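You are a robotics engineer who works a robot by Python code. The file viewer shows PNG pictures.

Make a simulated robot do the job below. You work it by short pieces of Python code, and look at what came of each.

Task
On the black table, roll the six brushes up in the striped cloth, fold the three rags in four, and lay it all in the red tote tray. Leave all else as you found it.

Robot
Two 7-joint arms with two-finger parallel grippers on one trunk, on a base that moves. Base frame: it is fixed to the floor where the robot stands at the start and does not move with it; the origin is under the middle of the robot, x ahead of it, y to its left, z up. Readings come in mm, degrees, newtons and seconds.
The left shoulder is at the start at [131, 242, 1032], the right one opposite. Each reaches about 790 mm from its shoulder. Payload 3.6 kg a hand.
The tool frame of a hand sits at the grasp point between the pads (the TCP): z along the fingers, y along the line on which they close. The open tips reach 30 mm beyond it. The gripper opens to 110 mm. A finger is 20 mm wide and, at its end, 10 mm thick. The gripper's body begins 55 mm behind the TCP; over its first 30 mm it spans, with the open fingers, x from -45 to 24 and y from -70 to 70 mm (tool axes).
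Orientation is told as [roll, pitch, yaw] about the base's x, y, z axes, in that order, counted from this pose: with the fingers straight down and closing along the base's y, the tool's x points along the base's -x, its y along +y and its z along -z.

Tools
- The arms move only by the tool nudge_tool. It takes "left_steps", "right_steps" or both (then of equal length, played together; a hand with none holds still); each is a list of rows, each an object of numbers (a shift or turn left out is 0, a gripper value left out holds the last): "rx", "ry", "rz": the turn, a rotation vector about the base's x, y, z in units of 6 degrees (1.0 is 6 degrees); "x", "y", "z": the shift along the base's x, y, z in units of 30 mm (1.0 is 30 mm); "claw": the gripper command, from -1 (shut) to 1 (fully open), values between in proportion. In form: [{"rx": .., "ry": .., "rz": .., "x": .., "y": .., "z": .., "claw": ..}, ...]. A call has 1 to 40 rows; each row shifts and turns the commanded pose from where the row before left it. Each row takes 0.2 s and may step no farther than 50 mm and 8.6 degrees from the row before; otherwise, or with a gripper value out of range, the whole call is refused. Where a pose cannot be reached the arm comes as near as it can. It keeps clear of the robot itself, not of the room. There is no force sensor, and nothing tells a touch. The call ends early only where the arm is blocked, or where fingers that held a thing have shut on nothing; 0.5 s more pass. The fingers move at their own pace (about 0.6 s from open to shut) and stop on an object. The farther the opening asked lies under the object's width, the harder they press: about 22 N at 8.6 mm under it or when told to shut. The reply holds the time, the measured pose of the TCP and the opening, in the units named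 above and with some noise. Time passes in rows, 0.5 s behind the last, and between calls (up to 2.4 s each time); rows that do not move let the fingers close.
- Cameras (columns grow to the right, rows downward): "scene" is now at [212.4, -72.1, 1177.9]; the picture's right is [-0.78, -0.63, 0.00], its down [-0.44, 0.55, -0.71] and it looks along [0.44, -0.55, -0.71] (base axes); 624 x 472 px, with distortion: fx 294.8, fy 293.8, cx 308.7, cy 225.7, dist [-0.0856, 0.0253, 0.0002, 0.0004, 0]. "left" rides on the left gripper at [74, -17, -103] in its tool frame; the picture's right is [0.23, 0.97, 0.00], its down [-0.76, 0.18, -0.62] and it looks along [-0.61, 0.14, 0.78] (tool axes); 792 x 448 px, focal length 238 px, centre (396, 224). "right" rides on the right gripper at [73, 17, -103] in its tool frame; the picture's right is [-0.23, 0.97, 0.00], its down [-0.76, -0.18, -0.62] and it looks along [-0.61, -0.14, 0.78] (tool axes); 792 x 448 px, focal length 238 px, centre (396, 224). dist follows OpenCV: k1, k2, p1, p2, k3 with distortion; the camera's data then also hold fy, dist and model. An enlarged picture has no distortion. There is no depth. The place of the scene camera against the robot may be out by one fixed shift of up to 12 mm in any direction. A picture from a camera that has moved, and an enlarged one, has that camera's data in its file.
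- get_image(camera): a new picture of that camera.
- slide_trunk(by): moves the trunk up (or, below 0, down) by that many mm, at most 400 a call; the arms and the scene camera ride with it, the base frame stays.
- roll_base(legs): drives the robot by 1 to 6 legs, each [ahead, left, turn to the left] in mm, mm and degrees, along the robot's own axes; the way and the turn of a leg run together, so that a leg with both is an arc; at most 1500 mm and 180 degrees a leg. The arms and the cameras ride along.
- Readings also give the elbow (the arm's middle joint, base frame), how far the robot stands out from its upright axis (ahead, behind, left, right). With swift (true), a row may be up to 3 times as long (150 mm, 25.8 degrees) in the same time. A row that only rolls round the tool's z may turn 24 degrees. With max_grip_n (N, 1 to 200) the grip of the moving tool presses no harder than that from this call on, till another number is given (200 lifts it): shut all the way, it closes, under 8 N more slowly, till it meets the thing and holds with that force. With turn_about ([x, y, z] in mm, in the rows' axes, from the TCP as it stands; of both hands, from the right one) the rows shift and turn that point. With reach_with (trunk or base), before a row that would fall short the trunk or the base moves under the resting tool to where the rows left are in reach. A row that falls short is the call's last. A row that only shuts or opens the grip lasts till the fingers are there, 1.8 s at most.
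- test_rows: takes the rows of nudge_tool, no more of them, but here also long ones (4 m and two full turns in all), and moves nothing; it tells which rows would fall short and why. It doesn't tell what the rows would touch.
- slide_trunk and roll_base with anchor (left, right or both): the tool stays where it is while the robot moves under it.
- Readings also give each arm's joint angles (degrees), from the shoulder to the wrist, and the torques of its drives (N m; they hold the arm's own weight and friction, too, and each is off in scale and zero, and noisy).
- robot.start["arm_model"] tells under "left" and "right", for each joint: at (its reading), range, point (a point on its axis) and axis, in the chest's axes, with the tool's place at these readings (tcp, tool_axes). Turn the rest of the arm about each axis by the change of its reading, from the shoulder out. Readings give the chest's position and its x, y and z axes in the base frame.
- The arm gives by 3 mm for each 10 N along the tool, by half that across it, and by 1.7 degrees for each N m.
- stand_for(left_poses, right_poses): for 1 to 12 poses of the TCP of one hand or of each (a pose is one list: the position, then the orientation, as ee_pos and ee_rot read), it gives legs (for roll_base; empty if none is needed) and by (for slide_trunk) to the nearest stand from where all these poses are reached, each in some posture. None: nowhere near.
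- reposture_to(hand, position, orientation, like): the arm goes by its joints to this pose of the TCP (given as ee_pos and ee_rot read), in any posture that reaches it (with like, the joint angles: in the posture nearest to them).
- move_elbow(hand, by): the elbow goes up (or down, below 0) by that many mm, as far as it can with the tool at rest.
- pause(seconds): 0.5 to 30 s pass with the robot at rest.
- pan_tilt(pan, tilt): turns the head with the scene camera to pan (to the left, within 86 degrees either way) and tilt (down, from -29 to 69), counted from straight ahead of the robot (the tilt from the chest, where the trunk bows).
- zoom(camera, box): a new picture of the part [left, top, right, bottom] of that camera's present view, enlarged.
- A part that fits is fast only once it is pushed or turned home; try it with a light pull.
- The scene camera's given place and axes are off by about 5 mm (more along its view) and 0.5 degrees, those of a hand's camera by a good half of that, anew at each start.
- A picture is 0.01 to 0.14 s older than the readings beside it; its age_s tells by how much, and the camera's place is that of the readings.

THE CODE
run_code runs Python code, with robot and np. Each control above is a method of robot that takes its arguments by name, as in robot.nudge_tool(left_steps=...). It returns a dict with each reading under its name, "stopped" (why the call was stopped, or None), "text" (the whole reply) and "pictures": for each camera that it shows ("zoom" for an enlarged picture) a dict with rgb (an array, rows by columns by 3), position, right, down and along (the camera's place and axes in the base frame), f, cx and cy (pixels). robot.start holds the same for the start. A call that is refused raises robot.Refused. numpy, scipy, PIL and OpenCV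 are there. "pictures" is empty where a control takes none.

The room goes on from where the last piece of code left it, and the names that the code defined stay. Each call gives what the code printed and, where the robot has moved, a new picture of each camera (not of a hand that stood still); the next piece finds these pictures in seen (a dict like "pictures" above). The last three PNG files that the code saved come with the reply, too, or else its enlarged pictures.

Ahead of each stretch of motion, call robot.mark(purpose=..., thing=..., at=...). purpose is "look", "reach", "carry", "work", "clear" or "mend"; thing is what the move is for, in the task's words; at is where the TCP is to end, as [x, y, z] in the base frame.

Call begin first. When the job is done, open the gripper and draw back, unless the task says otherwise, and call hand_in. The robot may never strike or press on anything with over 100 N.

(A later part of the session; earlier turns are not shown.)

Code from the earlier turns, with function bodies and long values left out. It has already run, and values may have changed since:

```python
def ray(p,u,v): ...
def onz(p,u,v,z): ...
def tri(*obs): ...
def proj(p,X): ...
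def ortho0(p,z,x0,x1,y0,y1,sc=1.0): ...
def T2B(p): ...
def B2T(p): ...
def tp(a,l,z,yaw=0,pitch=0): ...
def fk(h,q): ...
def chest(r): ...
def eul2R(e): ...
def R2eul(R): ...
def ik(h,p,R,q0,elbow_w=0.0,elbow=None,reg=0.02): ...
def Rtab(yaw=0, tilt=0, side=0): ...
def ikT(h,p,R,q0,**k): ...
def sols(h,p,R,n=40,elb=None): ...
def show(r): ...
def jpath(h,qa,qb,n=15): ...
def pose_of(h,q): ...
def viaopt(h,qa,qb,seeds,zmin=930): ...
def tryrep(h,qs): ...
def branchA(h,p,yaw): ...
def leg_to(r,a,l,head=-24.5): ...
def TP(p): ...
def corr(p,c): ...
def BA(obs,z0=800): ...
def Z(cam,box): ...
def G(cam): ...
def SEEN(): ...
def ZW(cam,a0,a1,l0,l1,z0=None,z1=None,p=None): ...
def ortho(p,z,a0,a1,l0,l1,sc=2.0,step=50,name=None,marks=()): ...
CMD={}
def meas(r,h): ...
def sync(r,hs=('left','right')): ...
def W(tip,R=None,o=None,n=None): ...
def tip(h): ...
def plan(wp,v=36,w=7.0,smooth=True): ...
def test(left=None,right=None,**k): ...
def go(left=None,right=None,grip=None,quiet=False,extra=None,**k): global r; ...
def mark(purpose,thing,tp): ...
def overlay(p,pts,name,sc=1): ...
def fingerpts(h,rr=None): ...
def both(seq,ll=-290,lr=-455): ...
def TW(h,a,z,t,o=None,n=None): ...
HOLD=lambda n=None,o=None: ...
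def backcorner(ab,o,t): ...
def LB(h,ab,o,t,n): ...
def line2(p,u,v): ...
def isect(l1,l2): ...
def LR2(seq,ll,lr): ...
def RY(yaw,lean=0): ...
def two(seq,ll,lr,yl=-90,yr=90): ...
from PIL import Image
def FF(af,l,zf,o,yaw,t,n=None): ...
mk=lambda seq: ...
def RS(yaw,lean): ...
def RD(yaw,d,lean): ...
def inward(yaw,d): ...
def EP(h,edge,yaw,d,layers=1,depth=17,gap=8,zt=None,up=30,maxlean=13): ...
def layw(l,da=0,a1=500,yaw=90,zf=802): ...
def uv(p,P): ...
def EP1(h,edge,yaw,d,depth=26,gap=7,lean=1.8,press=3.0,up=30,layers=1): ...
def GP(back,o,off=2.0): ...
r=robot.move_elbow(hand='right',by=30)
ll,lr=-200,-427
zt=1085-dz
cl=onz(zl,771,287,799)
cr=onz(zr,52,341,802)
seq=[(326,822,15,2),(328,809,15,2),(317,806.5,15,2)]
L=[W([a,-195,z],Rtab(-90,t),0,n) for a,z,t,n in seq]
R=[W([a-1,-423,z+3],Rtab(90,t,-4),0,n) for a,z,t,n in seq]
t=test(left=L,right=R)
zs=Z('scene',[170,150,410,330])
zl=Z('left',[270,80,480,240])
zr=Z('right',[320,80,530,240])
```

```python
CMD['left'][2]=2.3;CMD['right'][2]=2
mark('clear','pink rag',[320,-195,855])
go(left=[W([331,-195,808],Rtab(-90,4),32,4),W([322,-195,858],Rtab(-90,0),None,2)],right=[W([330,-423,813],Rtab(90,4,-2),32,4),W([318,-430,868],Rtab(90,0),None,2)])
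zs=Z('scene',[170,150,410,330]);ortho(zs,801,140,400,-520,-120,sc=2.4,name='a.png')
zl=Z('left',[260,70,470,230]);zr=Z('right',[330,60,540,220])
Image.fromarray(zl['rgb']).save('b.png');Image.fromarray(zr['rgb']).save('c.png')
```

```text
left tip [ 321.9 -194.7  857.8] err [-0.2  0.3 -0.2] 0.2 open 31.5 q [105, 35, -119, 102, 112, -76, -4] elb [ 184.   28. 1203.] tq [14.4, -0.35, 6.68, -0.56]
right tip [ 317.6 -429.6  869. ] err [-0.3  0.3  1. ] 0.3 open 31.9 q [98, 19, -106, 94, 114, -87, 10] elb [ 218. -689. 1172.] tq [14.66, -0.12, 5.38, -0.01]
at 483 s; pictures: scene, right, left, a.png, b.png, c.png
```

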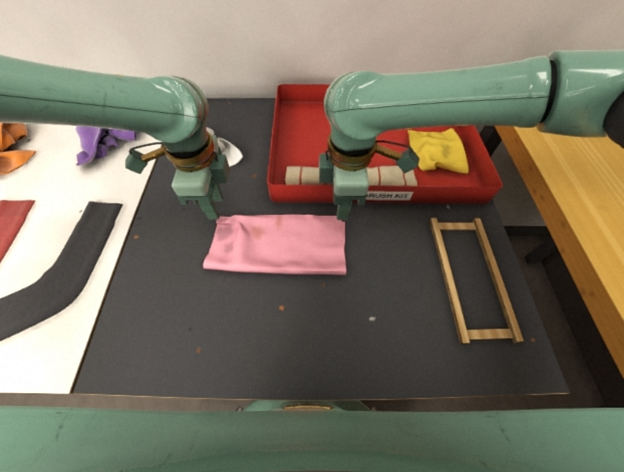

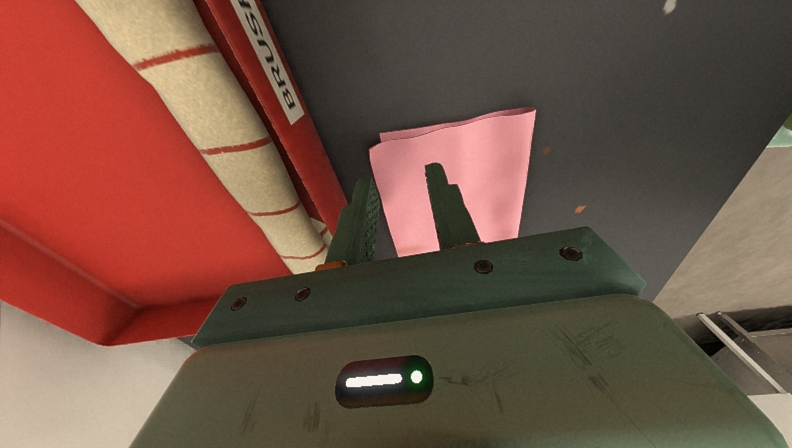

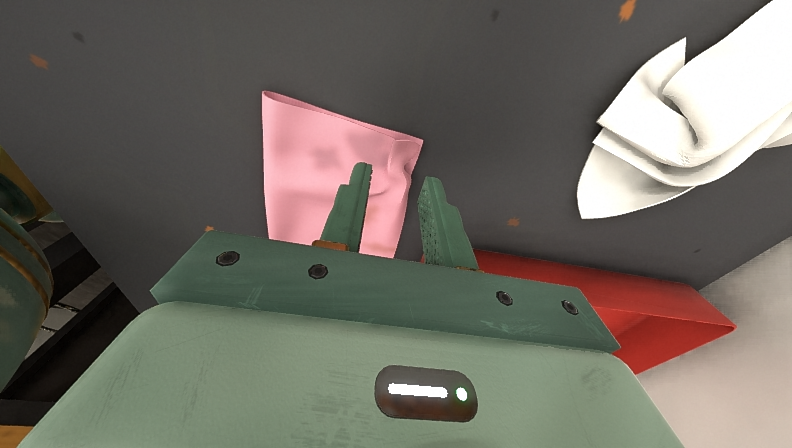

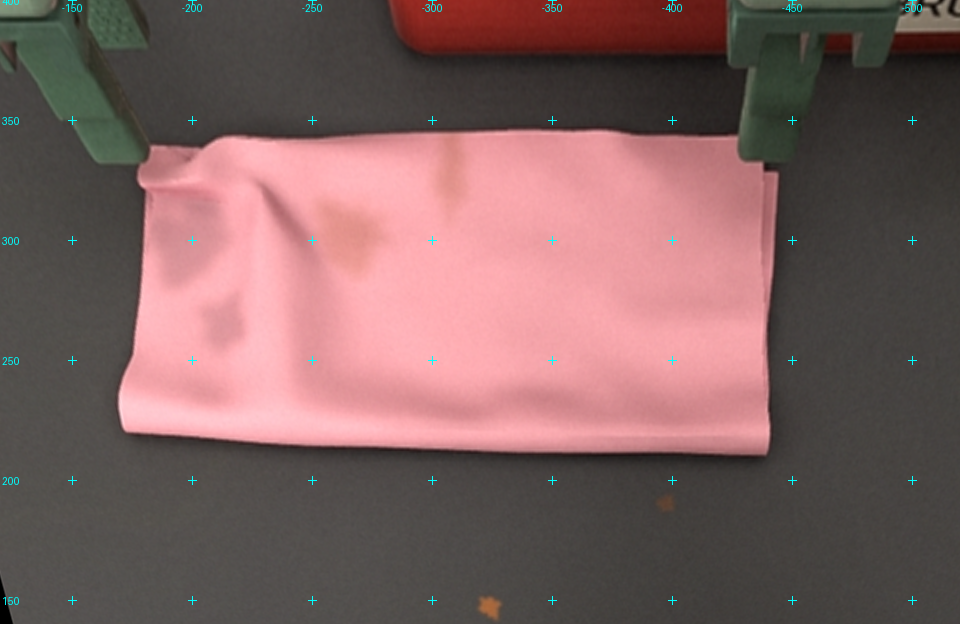

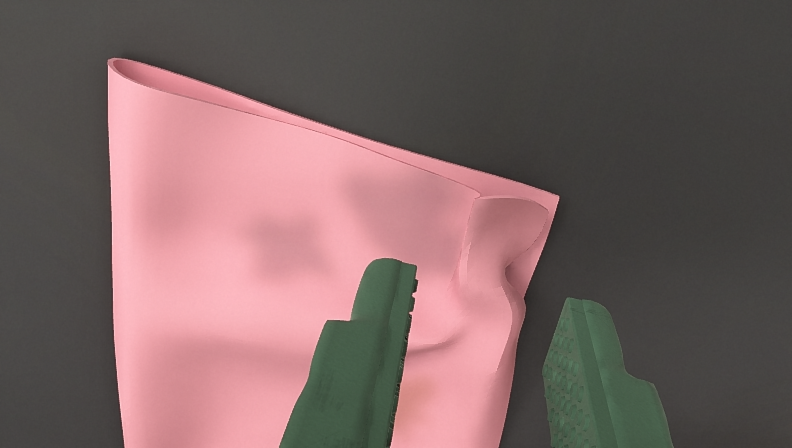

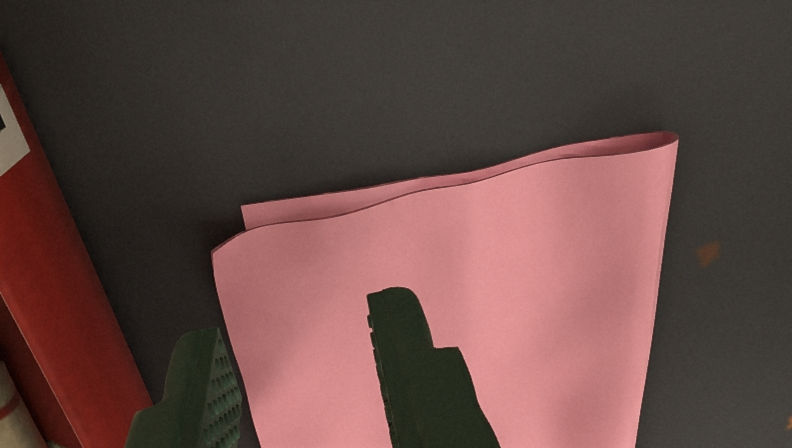

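```python
lw=W([330,-20,1000],Rtab(-90));rw=W([270,-620,960],Rtab(40))
for fl in (10,20,30):
    w=[W([275,-430,840],RS(0,-5)),W([275,-425,803],RS(0,-5)),W([276,-310,905],RS(0,fl/2)),W([278,-225,850],RS(0,fl)),W([278,-205,812],RS(0,fl))]
    print('R',fl,end=' ');test(right=w,left=[lw]*5)
for fl in (-20,-30,-40):
    w=[W([275,-190,840],RS(0,5)),W([275,-195,803],RS(0,5)),W([274,-310,905],RS(0,fl/2)),W([273,-395,850],RS(0,fl)),W([272,-415,812],RS(0,fl))]
    print('L',fl,end=' ');test(left=w,right=[rw]*5)
zl=Z('left',[280,90,430,150]);zr=Z('right',[375,95,525,155])
Image.fromarray(zl['rgb']).save('b.png');Image.fromarray(zr['rgb']).save('c.png')
```

```text
R 10 25 rows: right hand would fall short: row 23, 24, 25 (row 23: joint 2 at its end (1 is at the shoulder); short by 6.0 mm and 0.0 degrees; no clear posture reaches the last pose from here; it does with the base 71.0 mm ahead and 71.0 to the left; it does with the tool turned by [11.0, -28.0, 4.0] degrees about the base axes; with reach_with the robot looks for a place from which the rows are in reach)
R 20 25 rows: right hand would fall short: row 22, 23, 24, 25 (row 22: joint 2 at its end (1 is at the shoulder); short by 5.0 mm and 0.0 degrees; no clear posture reaches the last pose from here; it does with the base 71.0 mm ahead and 71.0 to the left; it does with the tool turned by [11.0, -27.0, 7.0] degrees about the base axes; with reach_with the robot looks for a place from which the rows are in reach)
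R 30 25 rows: right hand would fall short: row 22, 23, 24, 25 (row 22: joint 2 at its end (1 is at the shoulder); short by 29.0 mm and 3.0 degrees; no clear posture reaches the last pose from here; it does with the base 0.0 mm ahead and 100.0 to the left and the trunk moved by -150.0; with reach_with the robot looks for a place from which the rows are in reach)
L -20 25 rows: every row is in reach
L -30 25 rows: every row is in reach
L -40 25 rows: left hand would fall short: row 23, 24, 25 (row 23: the arm would meet the other arm; short by 13.0 mm and 2.0 degrees; the last pose is in reach with the trunk moved by -200.0 mm; with reach_with the robot looks for a place from which the rows are in reach)
at 483 s; pictures: scene, b.png, c.png
```

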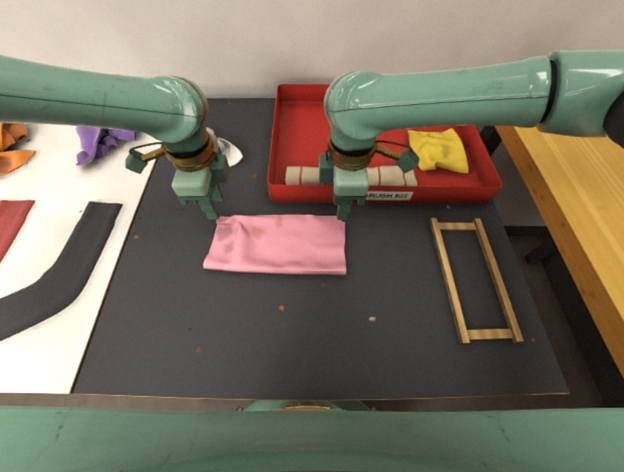

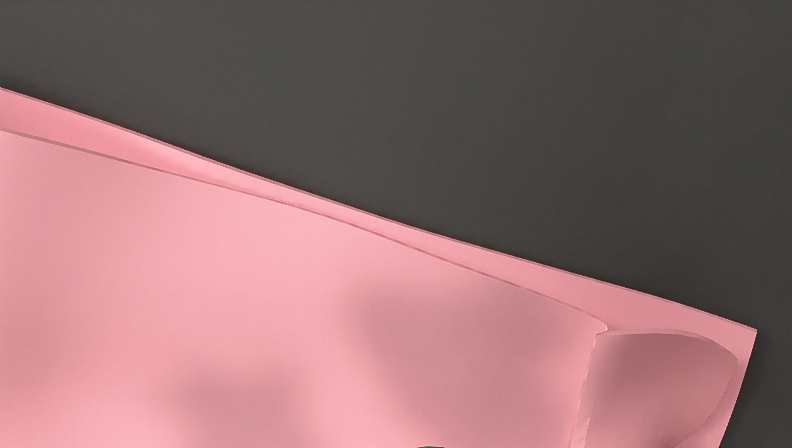

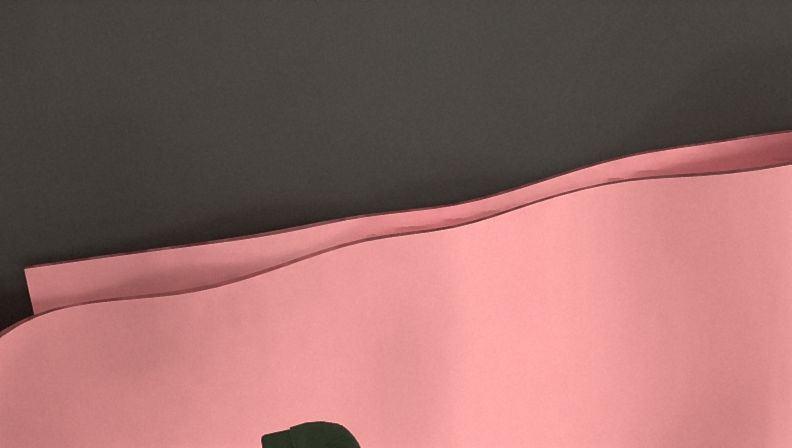

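```python
e=onz(zl,370,213,799);print(e,onz(zl,100,120,799),onz(zl,756,330,799))
app,clo=EP('left',[277,e[1]+(e[0]-277)*0.09],-5,[0,-1],layers=2,depth=35,gap=7,zt=796.0)
RW=[W([262,-600,935],Rtab(40),34),HOLD(),HOLD()]
t=test(left=app,right=RW);assert 'every row' in t
mark('reach','pink rag',app[-1]['tip'])
go(left=app,right=RW)
zl=Z('left',[320,90,480,220]);Image.fromarray(zl['rgb']).save('a.png')
go(left=clo,smooth=False)
zl=Z('left',[320,90,480,220]);Image.fromarray(zl['rgb']).save('b.png')
```

```text
[ 282.9 -177.2  799. ] [ 245.5 -173.5  799. ] [ 341.8 -180.7  799. ]
16 rows: every row is in reach
left tip [ 276.1 -190.7  800.1] err [0.2 0.  2.6] 0.1 open 40.7 q [100, 39, -125, 108, 99, -63, 82] elb [ 174.   46. 1177.] tq [9.46, -1.36, 4.12, 0.86]
right tip [ 261.3 -600.   936.5] err [-0.7 -0.2  1.5] 0.5 open 35.0 q [114, 52, -115, 121, 118, -89, 52] elb [ 122. -844. 1231.] tq [11.42, -1.17, 5.08, -0.39]
left tip [ 274.7 -212.3  803.6] err [ 0.7 -0.6  1.5] 0.4 open 3.4 q [97, 42, -121, 108, 101, -57, 75] elb [ 163.   59. 1165.] tq [10.55, -0.45, 4.51, 0.64]
at 490 s; pictures: scene, right, left, a.png, b.png
```

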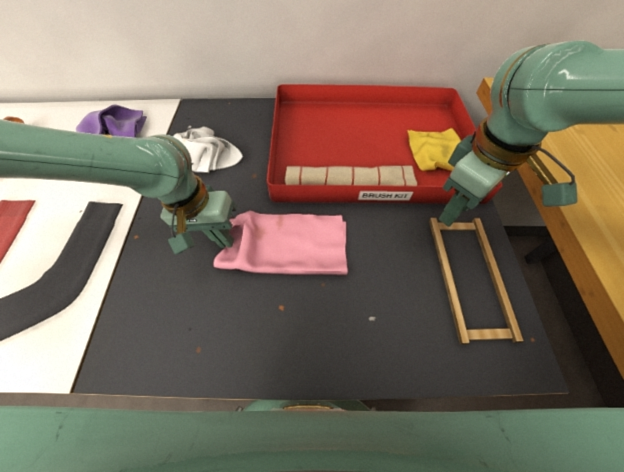

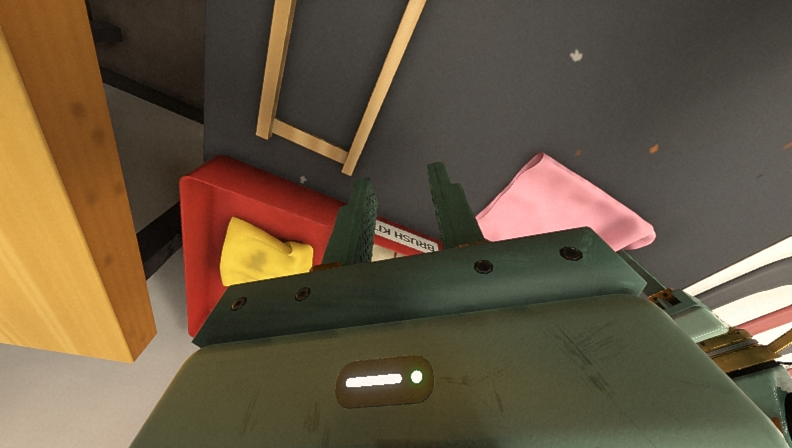

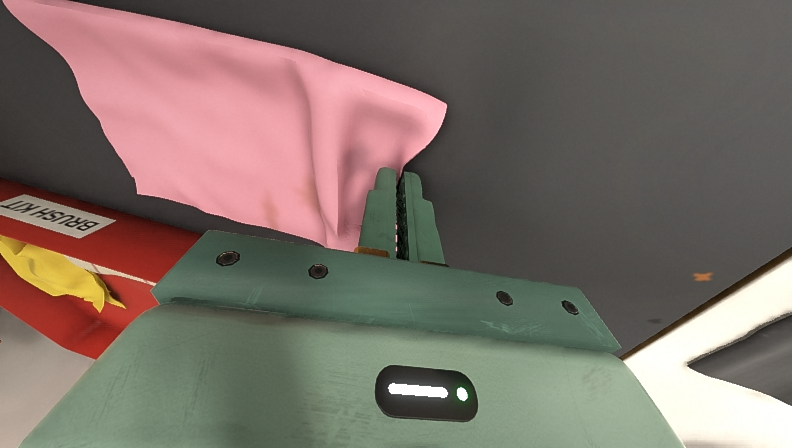

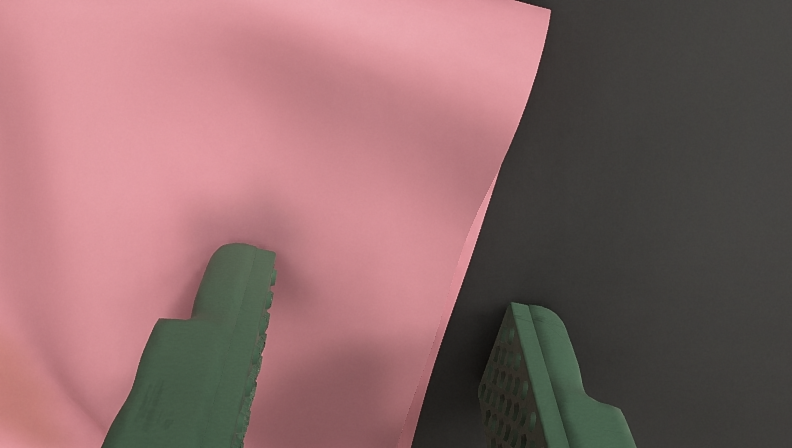

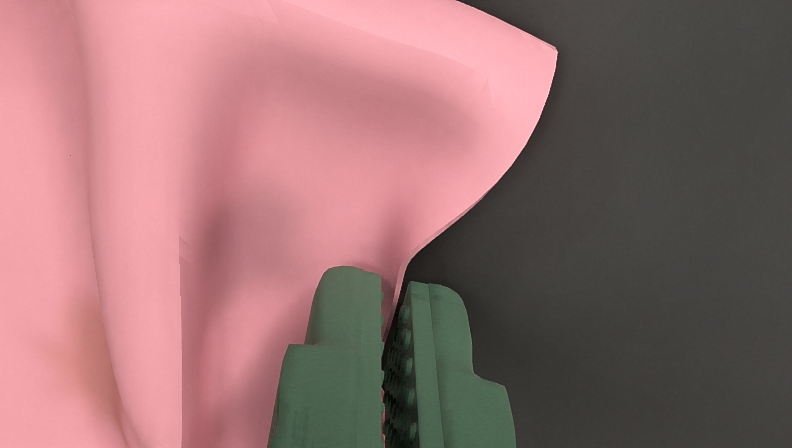

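```python
mark('work','pink rag',[274,-245,865])
go(left=[W([275,-222,835],RS(-4,6),0,2),W([275,-248,872],RS(-3,-3),0,2)])
zl=Z('left',[290,20,530,230]);Image.fromarray(zl['rgb']).save('a.png')
zs=Z('scene',[180,170,360,300]);Image.fromarray(zs['rgb']).save('b.png')
```

```text
left tip [ 274.8 -248.2  871.5] err [-0.2 -0.2 -0.5] 0.2 open 2.3 q [111, 26, -123, 110, 112, -74, 98] elb [ 203.  -17. 1234.] tq [13.32, -0.53, 6.41, -0.71]
at 491 s; pictures: scene, left, a.png, b.png
```

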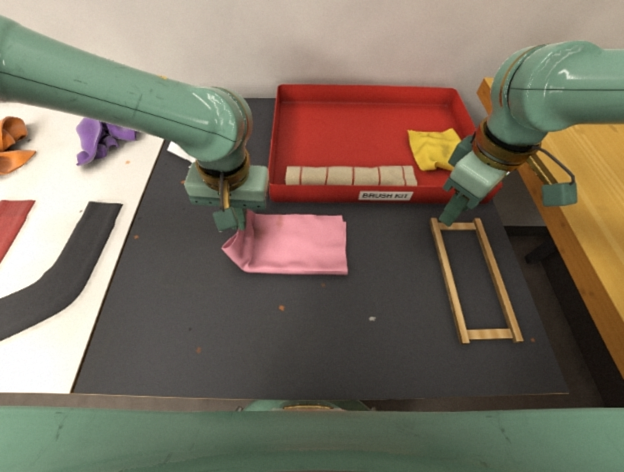

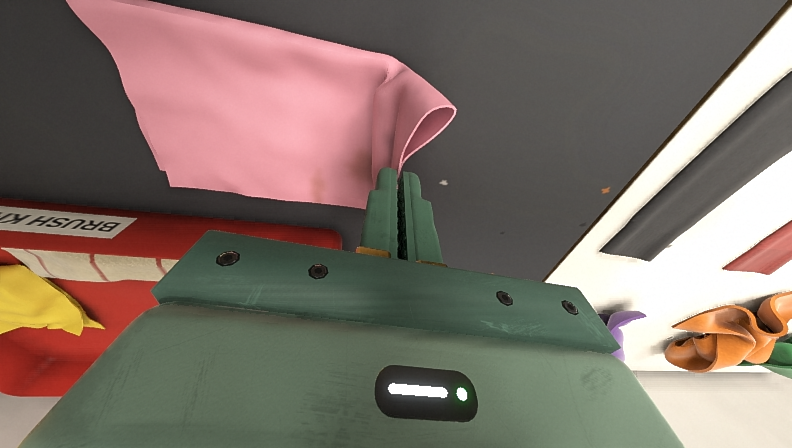

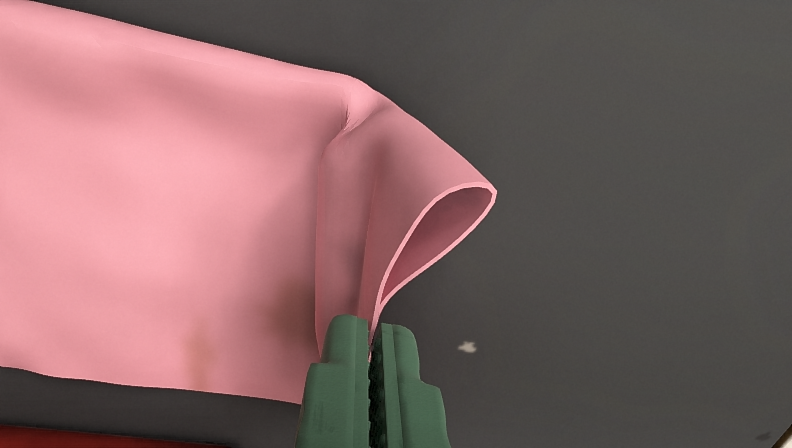

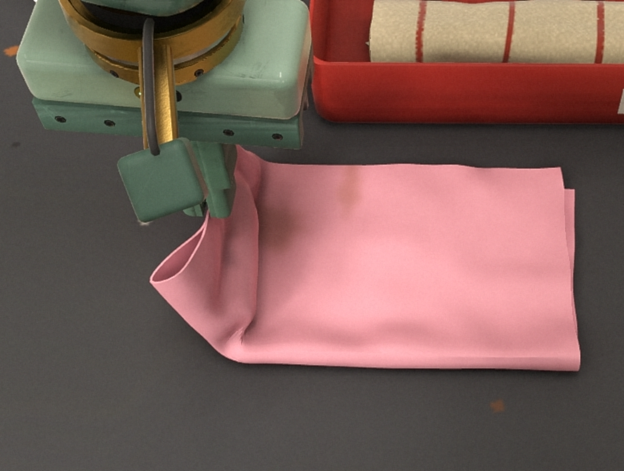

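```python
w=[W([275,-272,915],RS(-2,-12),0,2),W([274,-318,930],RS(0,-24),0,2),W([274,-372,908],RS(5,-33),0,2),W([274,-408,868],RS(6,-33),0,2)]
t=test(left=w+[W([274,-430,812],RS(0,-28))]);assert 'every row' in t
mark('work','pink rag',[274,-408,868])
go(left=w)
zl=Z('left',[270,0,560,230]);Image.fromarray(zl['rgb']).save('a.png')
zs=Z('scene',[240,170,390,290]);Image.fromarray(zs['rgb']).save('b.png')
```

```text
10 rows: left hand would fall short: row 8, 9, 10 (row 8: the arm would meet the other arm; short by 27.0 mm and 1.0 degrees; the last pose is in reach with the trunk moved by -150.0 mm; with reach_with the robot looks for a place from which the rows are in reach)
Traceback (most recent call last):
  File "code191", line 2, in <module>
    t=test(left=w+[W([274,-430,812],RS(0,-28))]);assert 'every row' in t
                                                        ^^^^^^^^^^^^^^^^
AssertionError
at 491 s; pictures: scene
```

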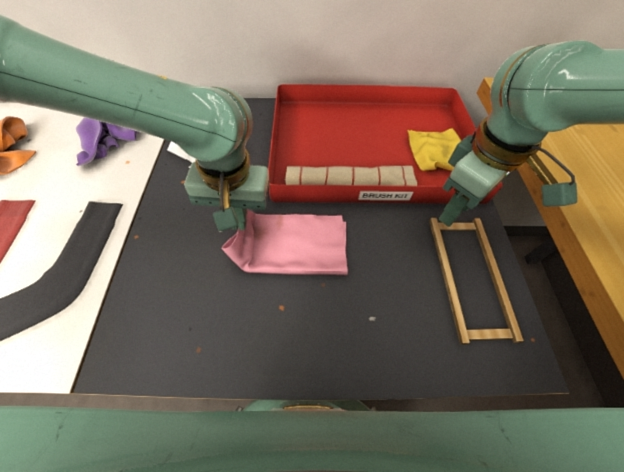

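```python
w=[W([275,-272,915],RS(-2,-12),0,2),W([274,-318,930],RS(0,-24),0,2),W([274,-372,908],RS(5,-33),0,2),W([274,-408,868],RS(6,-33),0,2)]
RW=[W([255,-640,935],Rtab(40)),W([250,-680,935],Rtab(40)),HOLD(),HOLD()]
t=test(left=w+[W([274,-430,812],RS(0,-28))],right=RW+[HOLD()]);assert 'every row' in t
mark('work','pink rag',[274,-408,868])
go(left=w,right=RW)
zl=Z('left',[270,0,560,230]);Image.fromarray(zl['rgb']).save('a.png')
zs=Z('scene',[240,170,390,290]);Image.fromarray(zs['rgb']).save('b.png')
zr=Z('right',[480,120,680,270]);Image.fromarray(zr['rgb']).save('c.png')
```

```text
10 rows: every row is in reach
left tip [ 273.3 -407.7  868.1] err [-0.6  0.2  0. ] 0.3 open 2.3 q [96, -22, -117, 59, 139, -123, 128] elb [ 193. -271. 1161.] tq [13.53, -0.39, 5.03, -1.09]
right tip [ 249.9 -680.   936.4] err [-0.2 -0.1  1.4] 0.5 open 35.0 q [115, 67, -115, 122, 118, -93, 41] elb [  59. -891. 1216.] tq [9.65, -1.3, 5.16, 0.04]
at 494 s; pictures: scene, right, left, a.png, b.png, c.png
```

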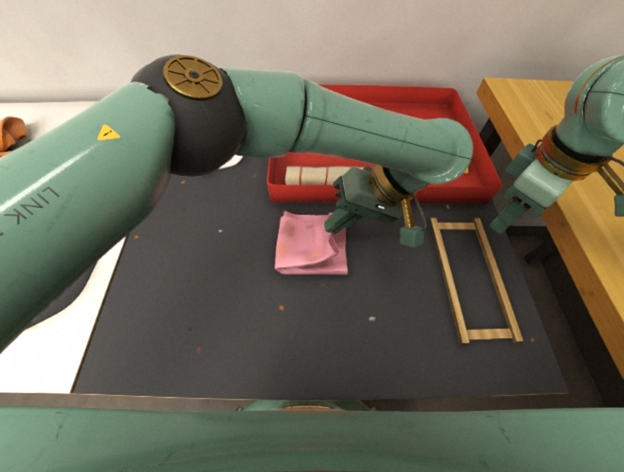

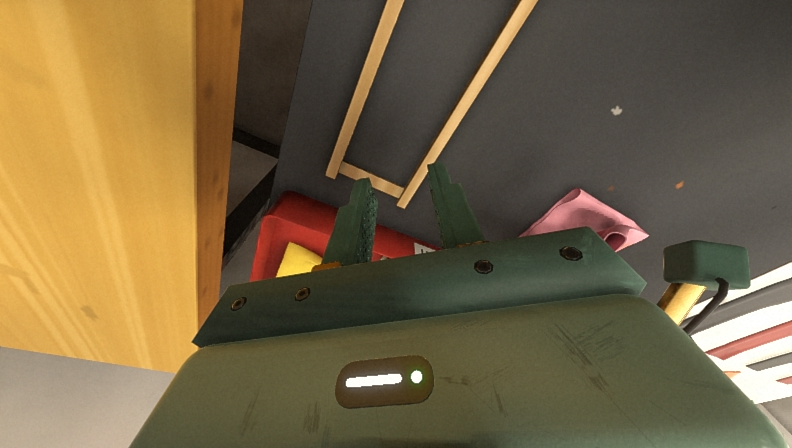

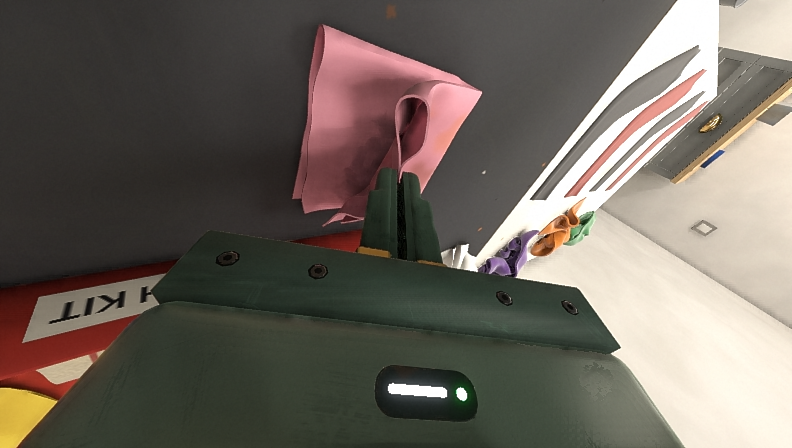

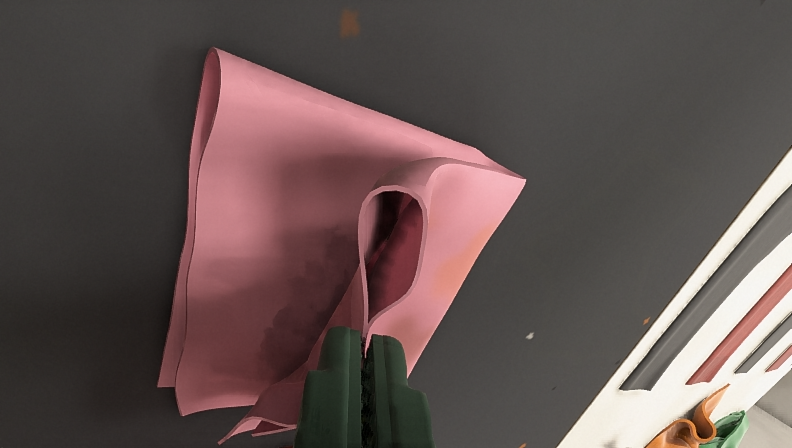

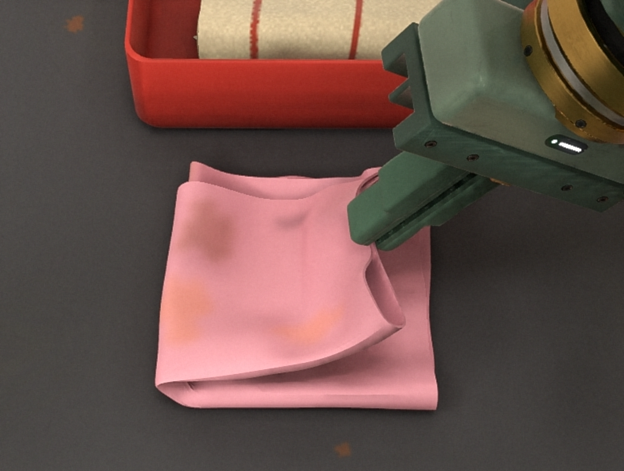

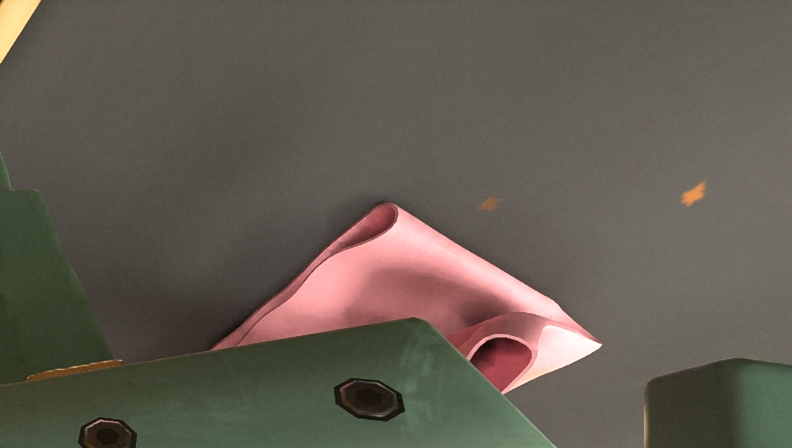

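```python
print(onz(zl,158,386,799),onz(zl,212,48,803),onz(zl,185,250,799),onz(zl,218,442,830))
w=[W([273,-428,845],RS(3,-30),0,2),W([272,-428,825],RS(0,-28),0,1),W([272,-425,814],RS(0,-26),0,2)]
t=test(left=w);assert 'every row' in t
mark('work','pink rag',[272,-425,814])
go(left=w)
zl=Z('left',[270,0,560,260]);Image.fromarray(zl['rgb']).save('a.png')
zs=Z('scene',[240,170,390,290]);Image.fromarray(zs['rgb']).save('b.png')
```

```text
[ 331.1 -445.2  799. ] [ 211.5 -440.3  803. ] [ 271.  -440.2  799. ] [ 338.7 -428.9  830. ]
5 rows: every row is in reach
left tip [ 272.5 -424.8  813.3] err [ 0.6  0.3 -0.7] 0.3 open 2.3 q [84, -19, -108, 56, 121, -120, 120] elb [ 188. -260. 1104.] tq [13.56, -3.09, 5.38, 0.47]
at 495 s; pictures: scene, left, a.png, b.png
```

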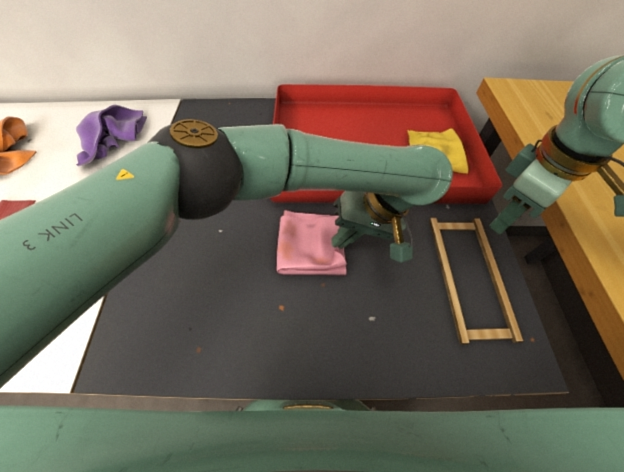

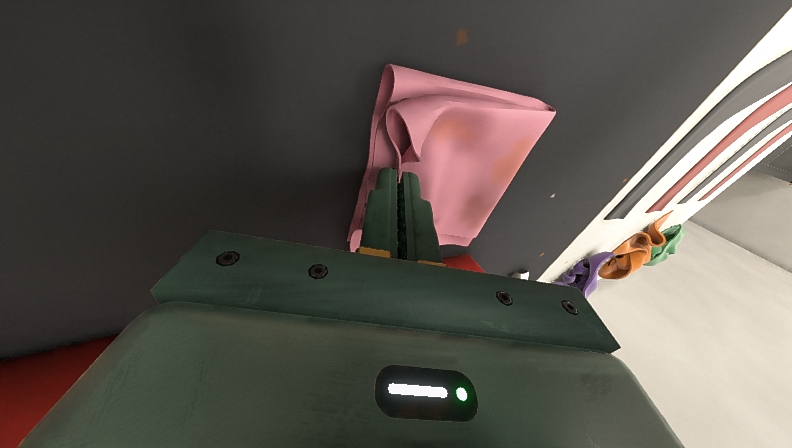

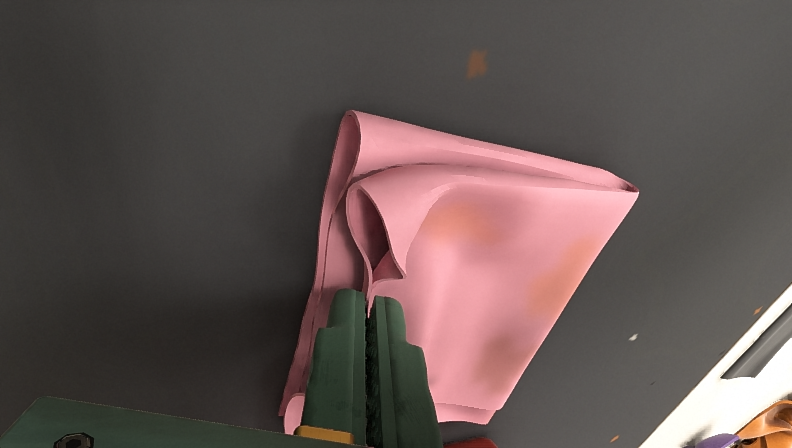

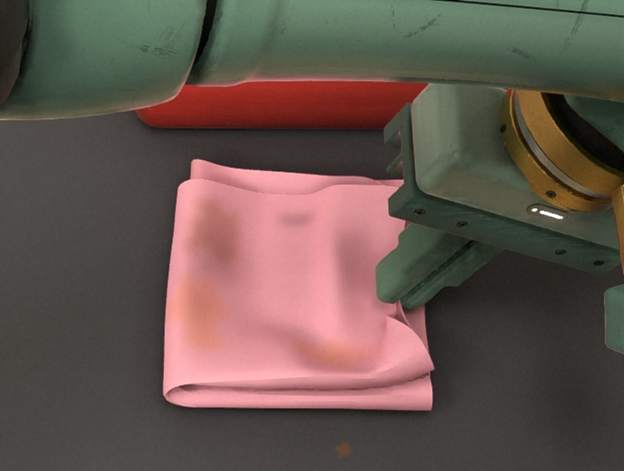

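```python
CMD['left'][2]=2.3
w=[W([272,-436,819],RS(0,-14),28,4),W([272,-428,860],RS(0,-8),30,2),W([285,-330,930],Rtab(-20),30,3)]
t=test(left=w);assert 'every row' in t
mark('clear','pink rag',[285,-330,930])
go(left=w)
zl=Z('left',[200,0,480,200]);Image.fromarray(zl['rgb']).save('a.png')
zs=Z('scene',[250,185,380,290]);ortho(zs,808,180,370,-480,-280,sc=4,name='b.png')
zr=Z('right',[480,140,680,270]);Image.fromarray(zr['rgb']).save('c.png')
```

```text
10 rows: every row is in reach
left tip [ 285.2 -329.6  929.6] err [ 0.1  0.5 -0.4] 0.2 open 31.2 q [91, 21, -88, 103, 119, -111, 98] elb [ 214.  -48. 1147.] tq [13.48, -0.39, 7.36, 0.61]
at 498 s; pictures: scene, left, a.png, b.png, c.png
```

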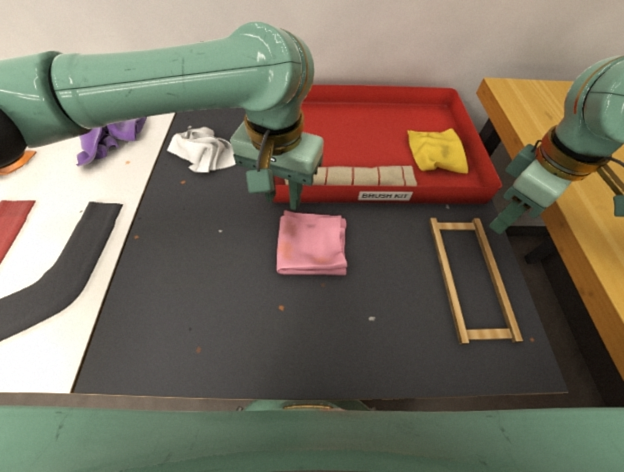

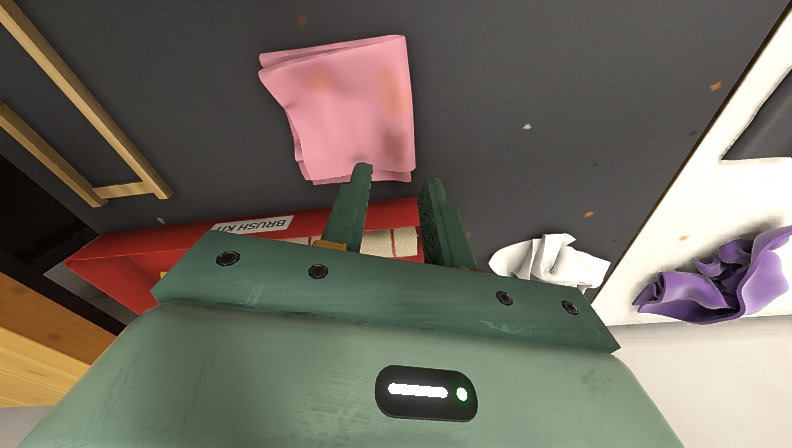

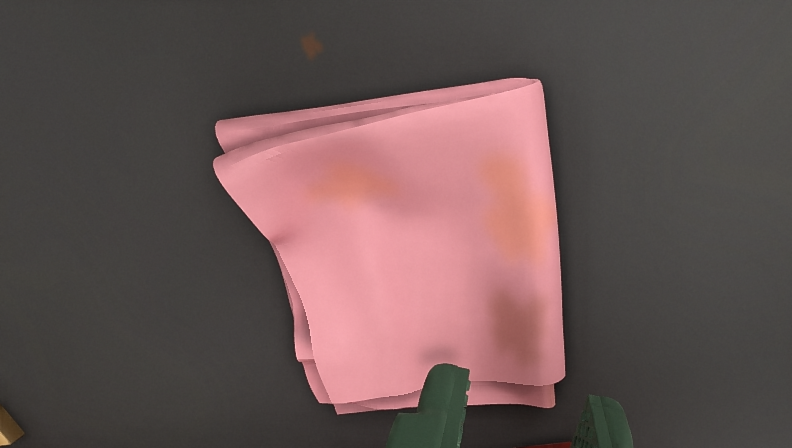

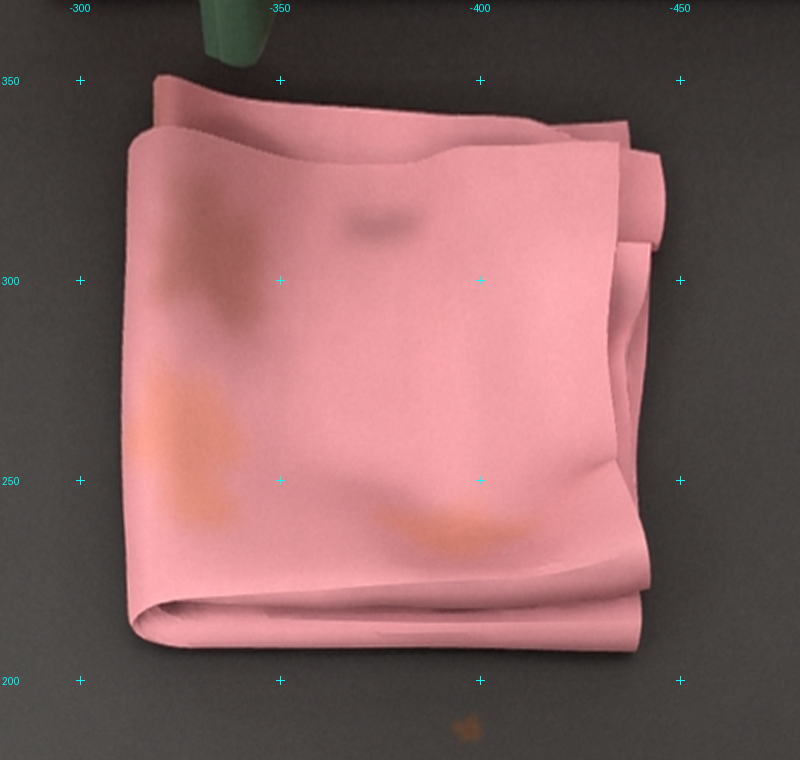

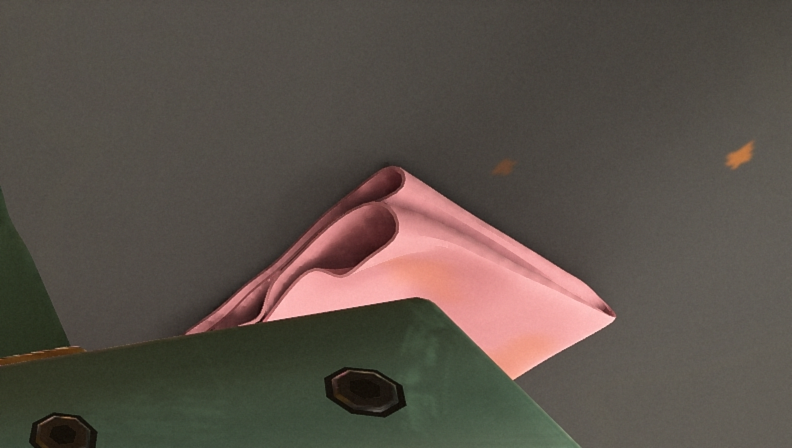

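```python
app,clo=EP('right',[276,-311],180,[0,-1],layers=4,depth=30,gap=10,maxlean=15,up=38)
L=[W([350,-220,965],Rtab(-50,-5),36),W([410,-130,985],Rtab(-75,-10),36),W([440,-95,985],Rtab(-90,-15),36)]
R=[W([255,-590,935],Rtab(85),36),W([268,-450,905],Rtab(135,0,-4),38),app[0]]
rest=app[1:]+[W([280,-400,930],RS(175,10)),W([330,-480,1005],Rtab(135,-10)),W([470,-525,1010],Rtab(100,-28)),W([600,-533,965],Rtab(90,-42)),W([612,-533,928],Rtab(90,-42)),W([535,-533,898],Rtab(90,-36)),W([500,-533,820],Rtab(90,-15))]
t=test(left=L+[HOLD()]*len(rest),right=R+rest)
```

```text
55 rows: every row is in reach
at 498 s; pictures: scene
```

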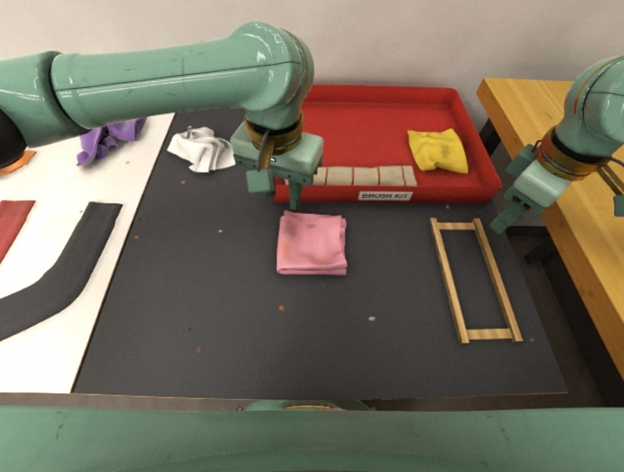

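```python
mark('reach','pink rag',app[-1]['tip'])
go(left=L,right=R)
zr=Z('right',[260,20,560,230]);Image.fromarray(zr['rgb']).save('a.png')
print([np.round(proj(zr,np.array(p))) for p in ([276,-311,811],[320,-312,811])])
zl=Z('left',[330,20,560,200]);Image.fromarray(zl['rgb']).save('b.png')
zw=Z('scene',[155,110,255,185]);Image.fromarray(zw['rgb']).save('c.png')
```

```text
left tip [440.4 -93.9 984.2] err [ 0.4  1.  -0.8] 0.2 open 34.2 q [80, 43, -59, 89, 105, -117, -12] elb [ 153.   63. 1121.] tq [14.3, 1.76, 6.83, 2.16]
right tip [ 275.8 -320.9  843.5] err [-0.2  0.6  0.8] 0.5 open 40.7 q [88, -5, -101, 77, 115, -106, -62] elb [ 217. -558. 1126.] tq [14.83, -0.49, 5.1, 1.18]
[array([331., 318.]), array([294., 184.])]
at 503 s; pictures: scene, right, left, a.png, b.png, c.png
```

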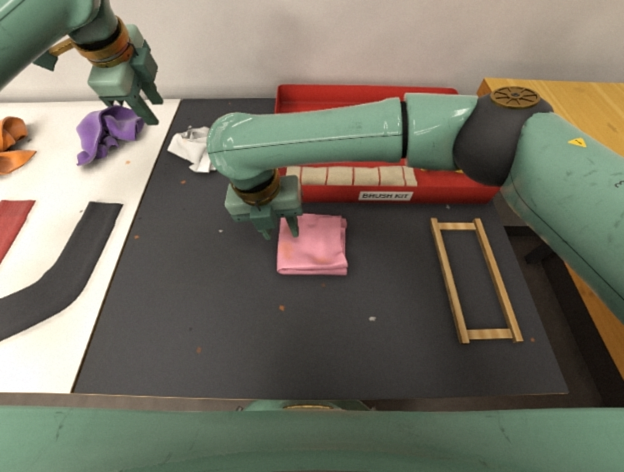

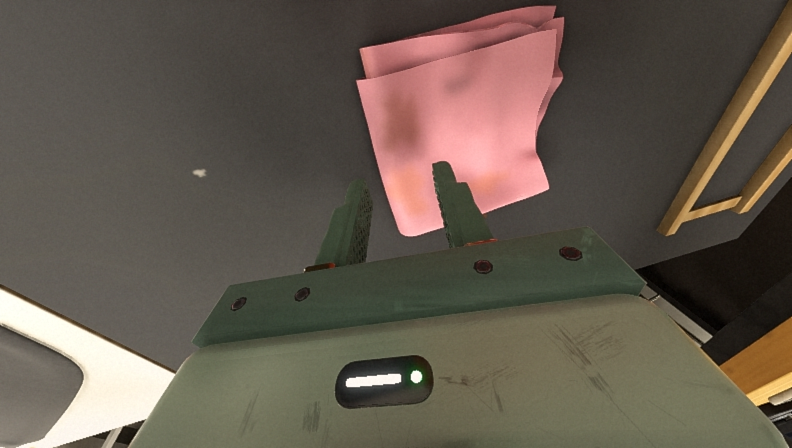

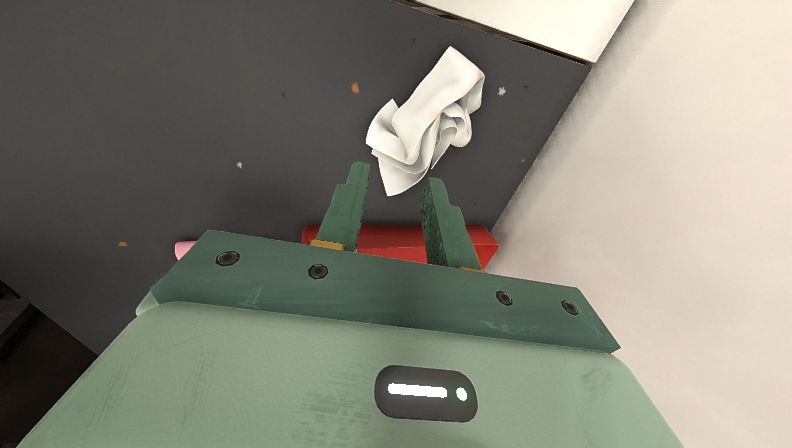

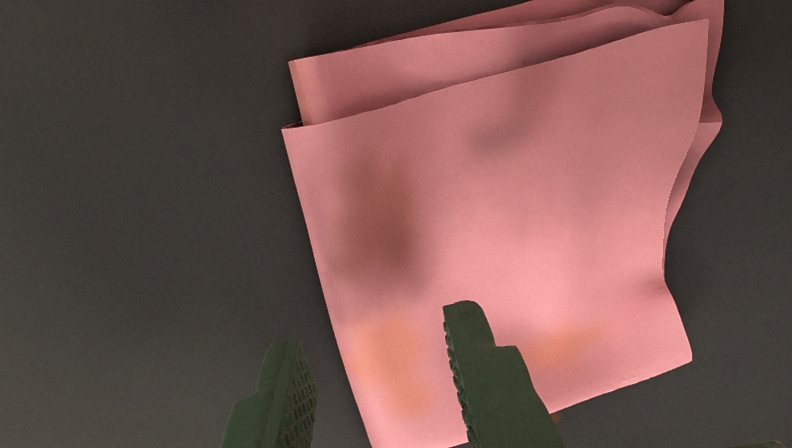

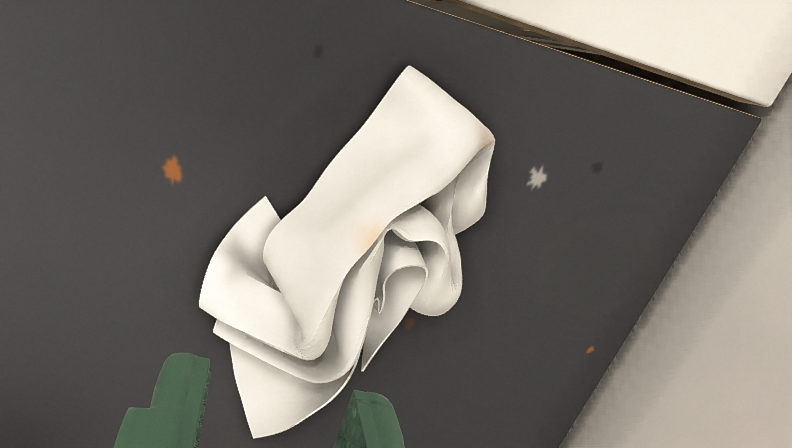

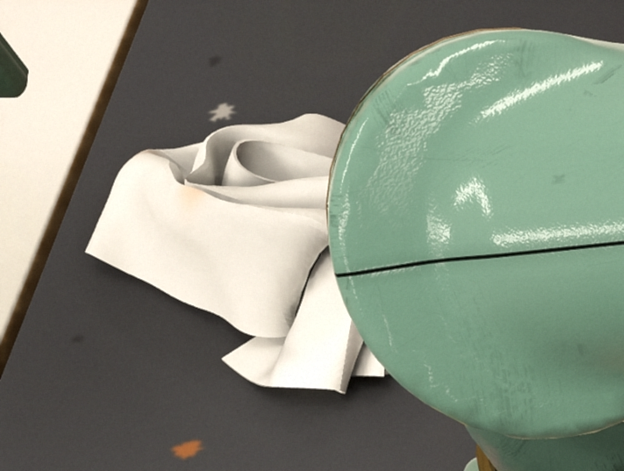

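```python
go(right=app[1:]);go(right=clo,smooth=False)
zr=Z('right',[320,70,500,220]);Image.fromarray(zr['rgb']).save('c.png')
assert r['right_opening']>2
mark('carry','pink rag',[598,-533,972])
w=[W([276,-362,868],RS(180,14),0,2),W([280,-410,930],RS(172,10),0,2),W([320,-470,1005],Rtab(138,-10),0),W([470,-522,1012],Rtab(102,-28),0),W([598,-533,972],Rtab(90,-42),0,5)]
t=test(right=w);assert 'every row' in t
go(right=w)
zs=Z('scene',[310,50,460,190]);Image.fromarray(zs['rgb']).save('a.png')
zr=Z('right',[270,20,560,240]);Image.fromarray(zr['rgb']).save('b.png')
```

```text
right tip [ 276.1 -321.7  807.1] err [ 0.1 -0.2  2.4] 0.3 open 40.3 q [84, -6, -102, 74, 110, -104, -65] elb [ 210. -555. 1101.] tq [12.35, -1.03, 4.31, 1.31]
right tip [ 275.7 -341.2  812.1] err [-0.2  0.   1. ] 0.5 open 4.6 q [85, -6, -105, 74, 114, -108, -62] elb [ 212. -553. 1109.] tq [13.52, -1.37, 4.51, 1.19]
22 rows: every row is in reach
right tip [ 598.1 -532.2  972.2] err [0.3 0.9 0.4] 0.6 open 4.2 q [95, 21, -93, 62, 75, -65, -20] elb [ 216. -698. 1166.] tq [18.71, 0.59, 5.28, -0.04]
at 514 s; pictures: scene, right, c.png, a.png, b.png
```

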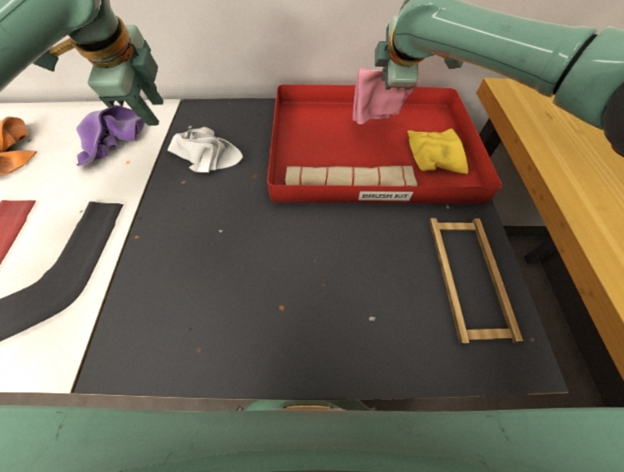

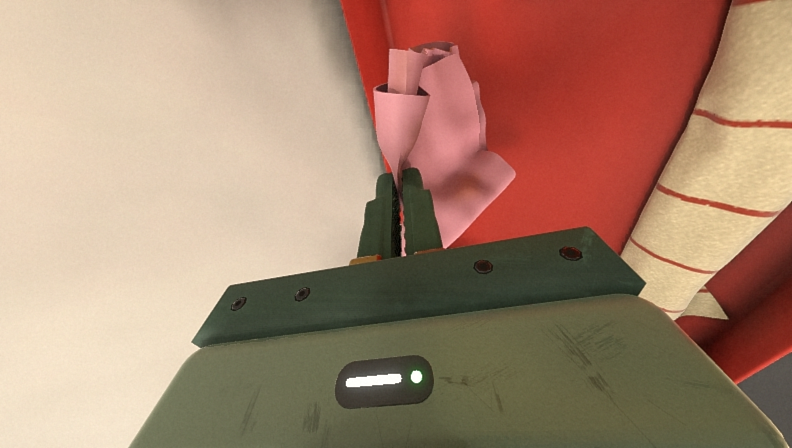

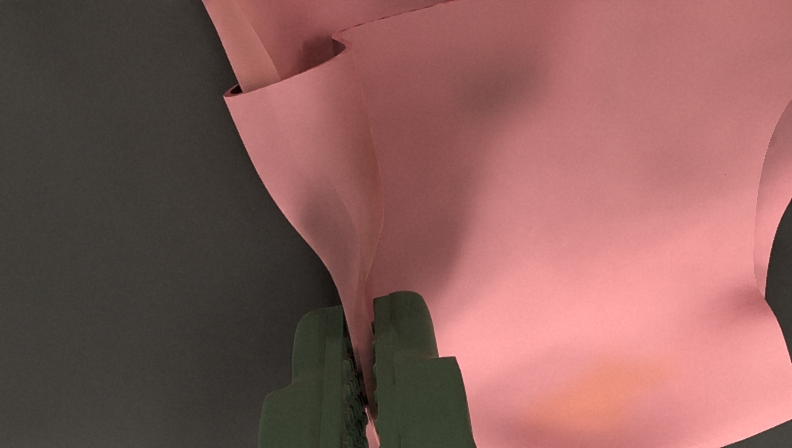

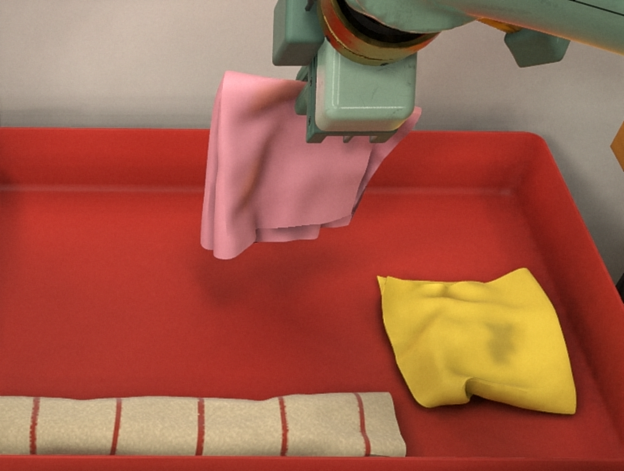

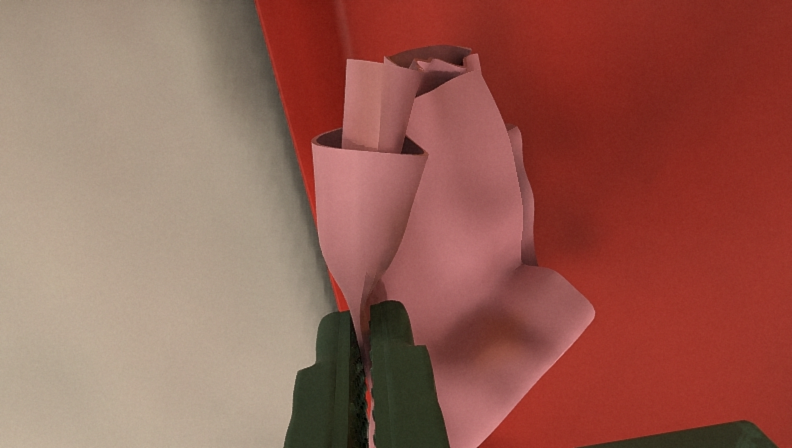

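```python
b1=tri((zs,225,258),(zr,595,313));b2=tri((zs,350,222),(zr,478,55));print(b1,b2)
zb=min(b1[0][2],b2[0][2]);zt=972-(zb-800);print(zt)
l=-530
w=[W([625,l,zt+20],Rtab(90,-44),0,2),W([618,l,zt-8],Rtab(90,-44),0,2),W([575,l,zt-22],Rtab(90,-42),0,2),W([538,l,zt-42],Rtab(90,-36),0,2)]
t=test(right=w+[W([512,l,845],Rtab(90,-24)),W([505,l,820],Rtab(90,-15))])
```

```text
(array([ 567.7, -488.3,  861.4]), [2.0, 2.0]) (array([ 622.6, -590.6,  852.5]), [2.5, 2.5])
919.459982988882
12 rows: every row is in reach
at 514 s; pictures: scene
```

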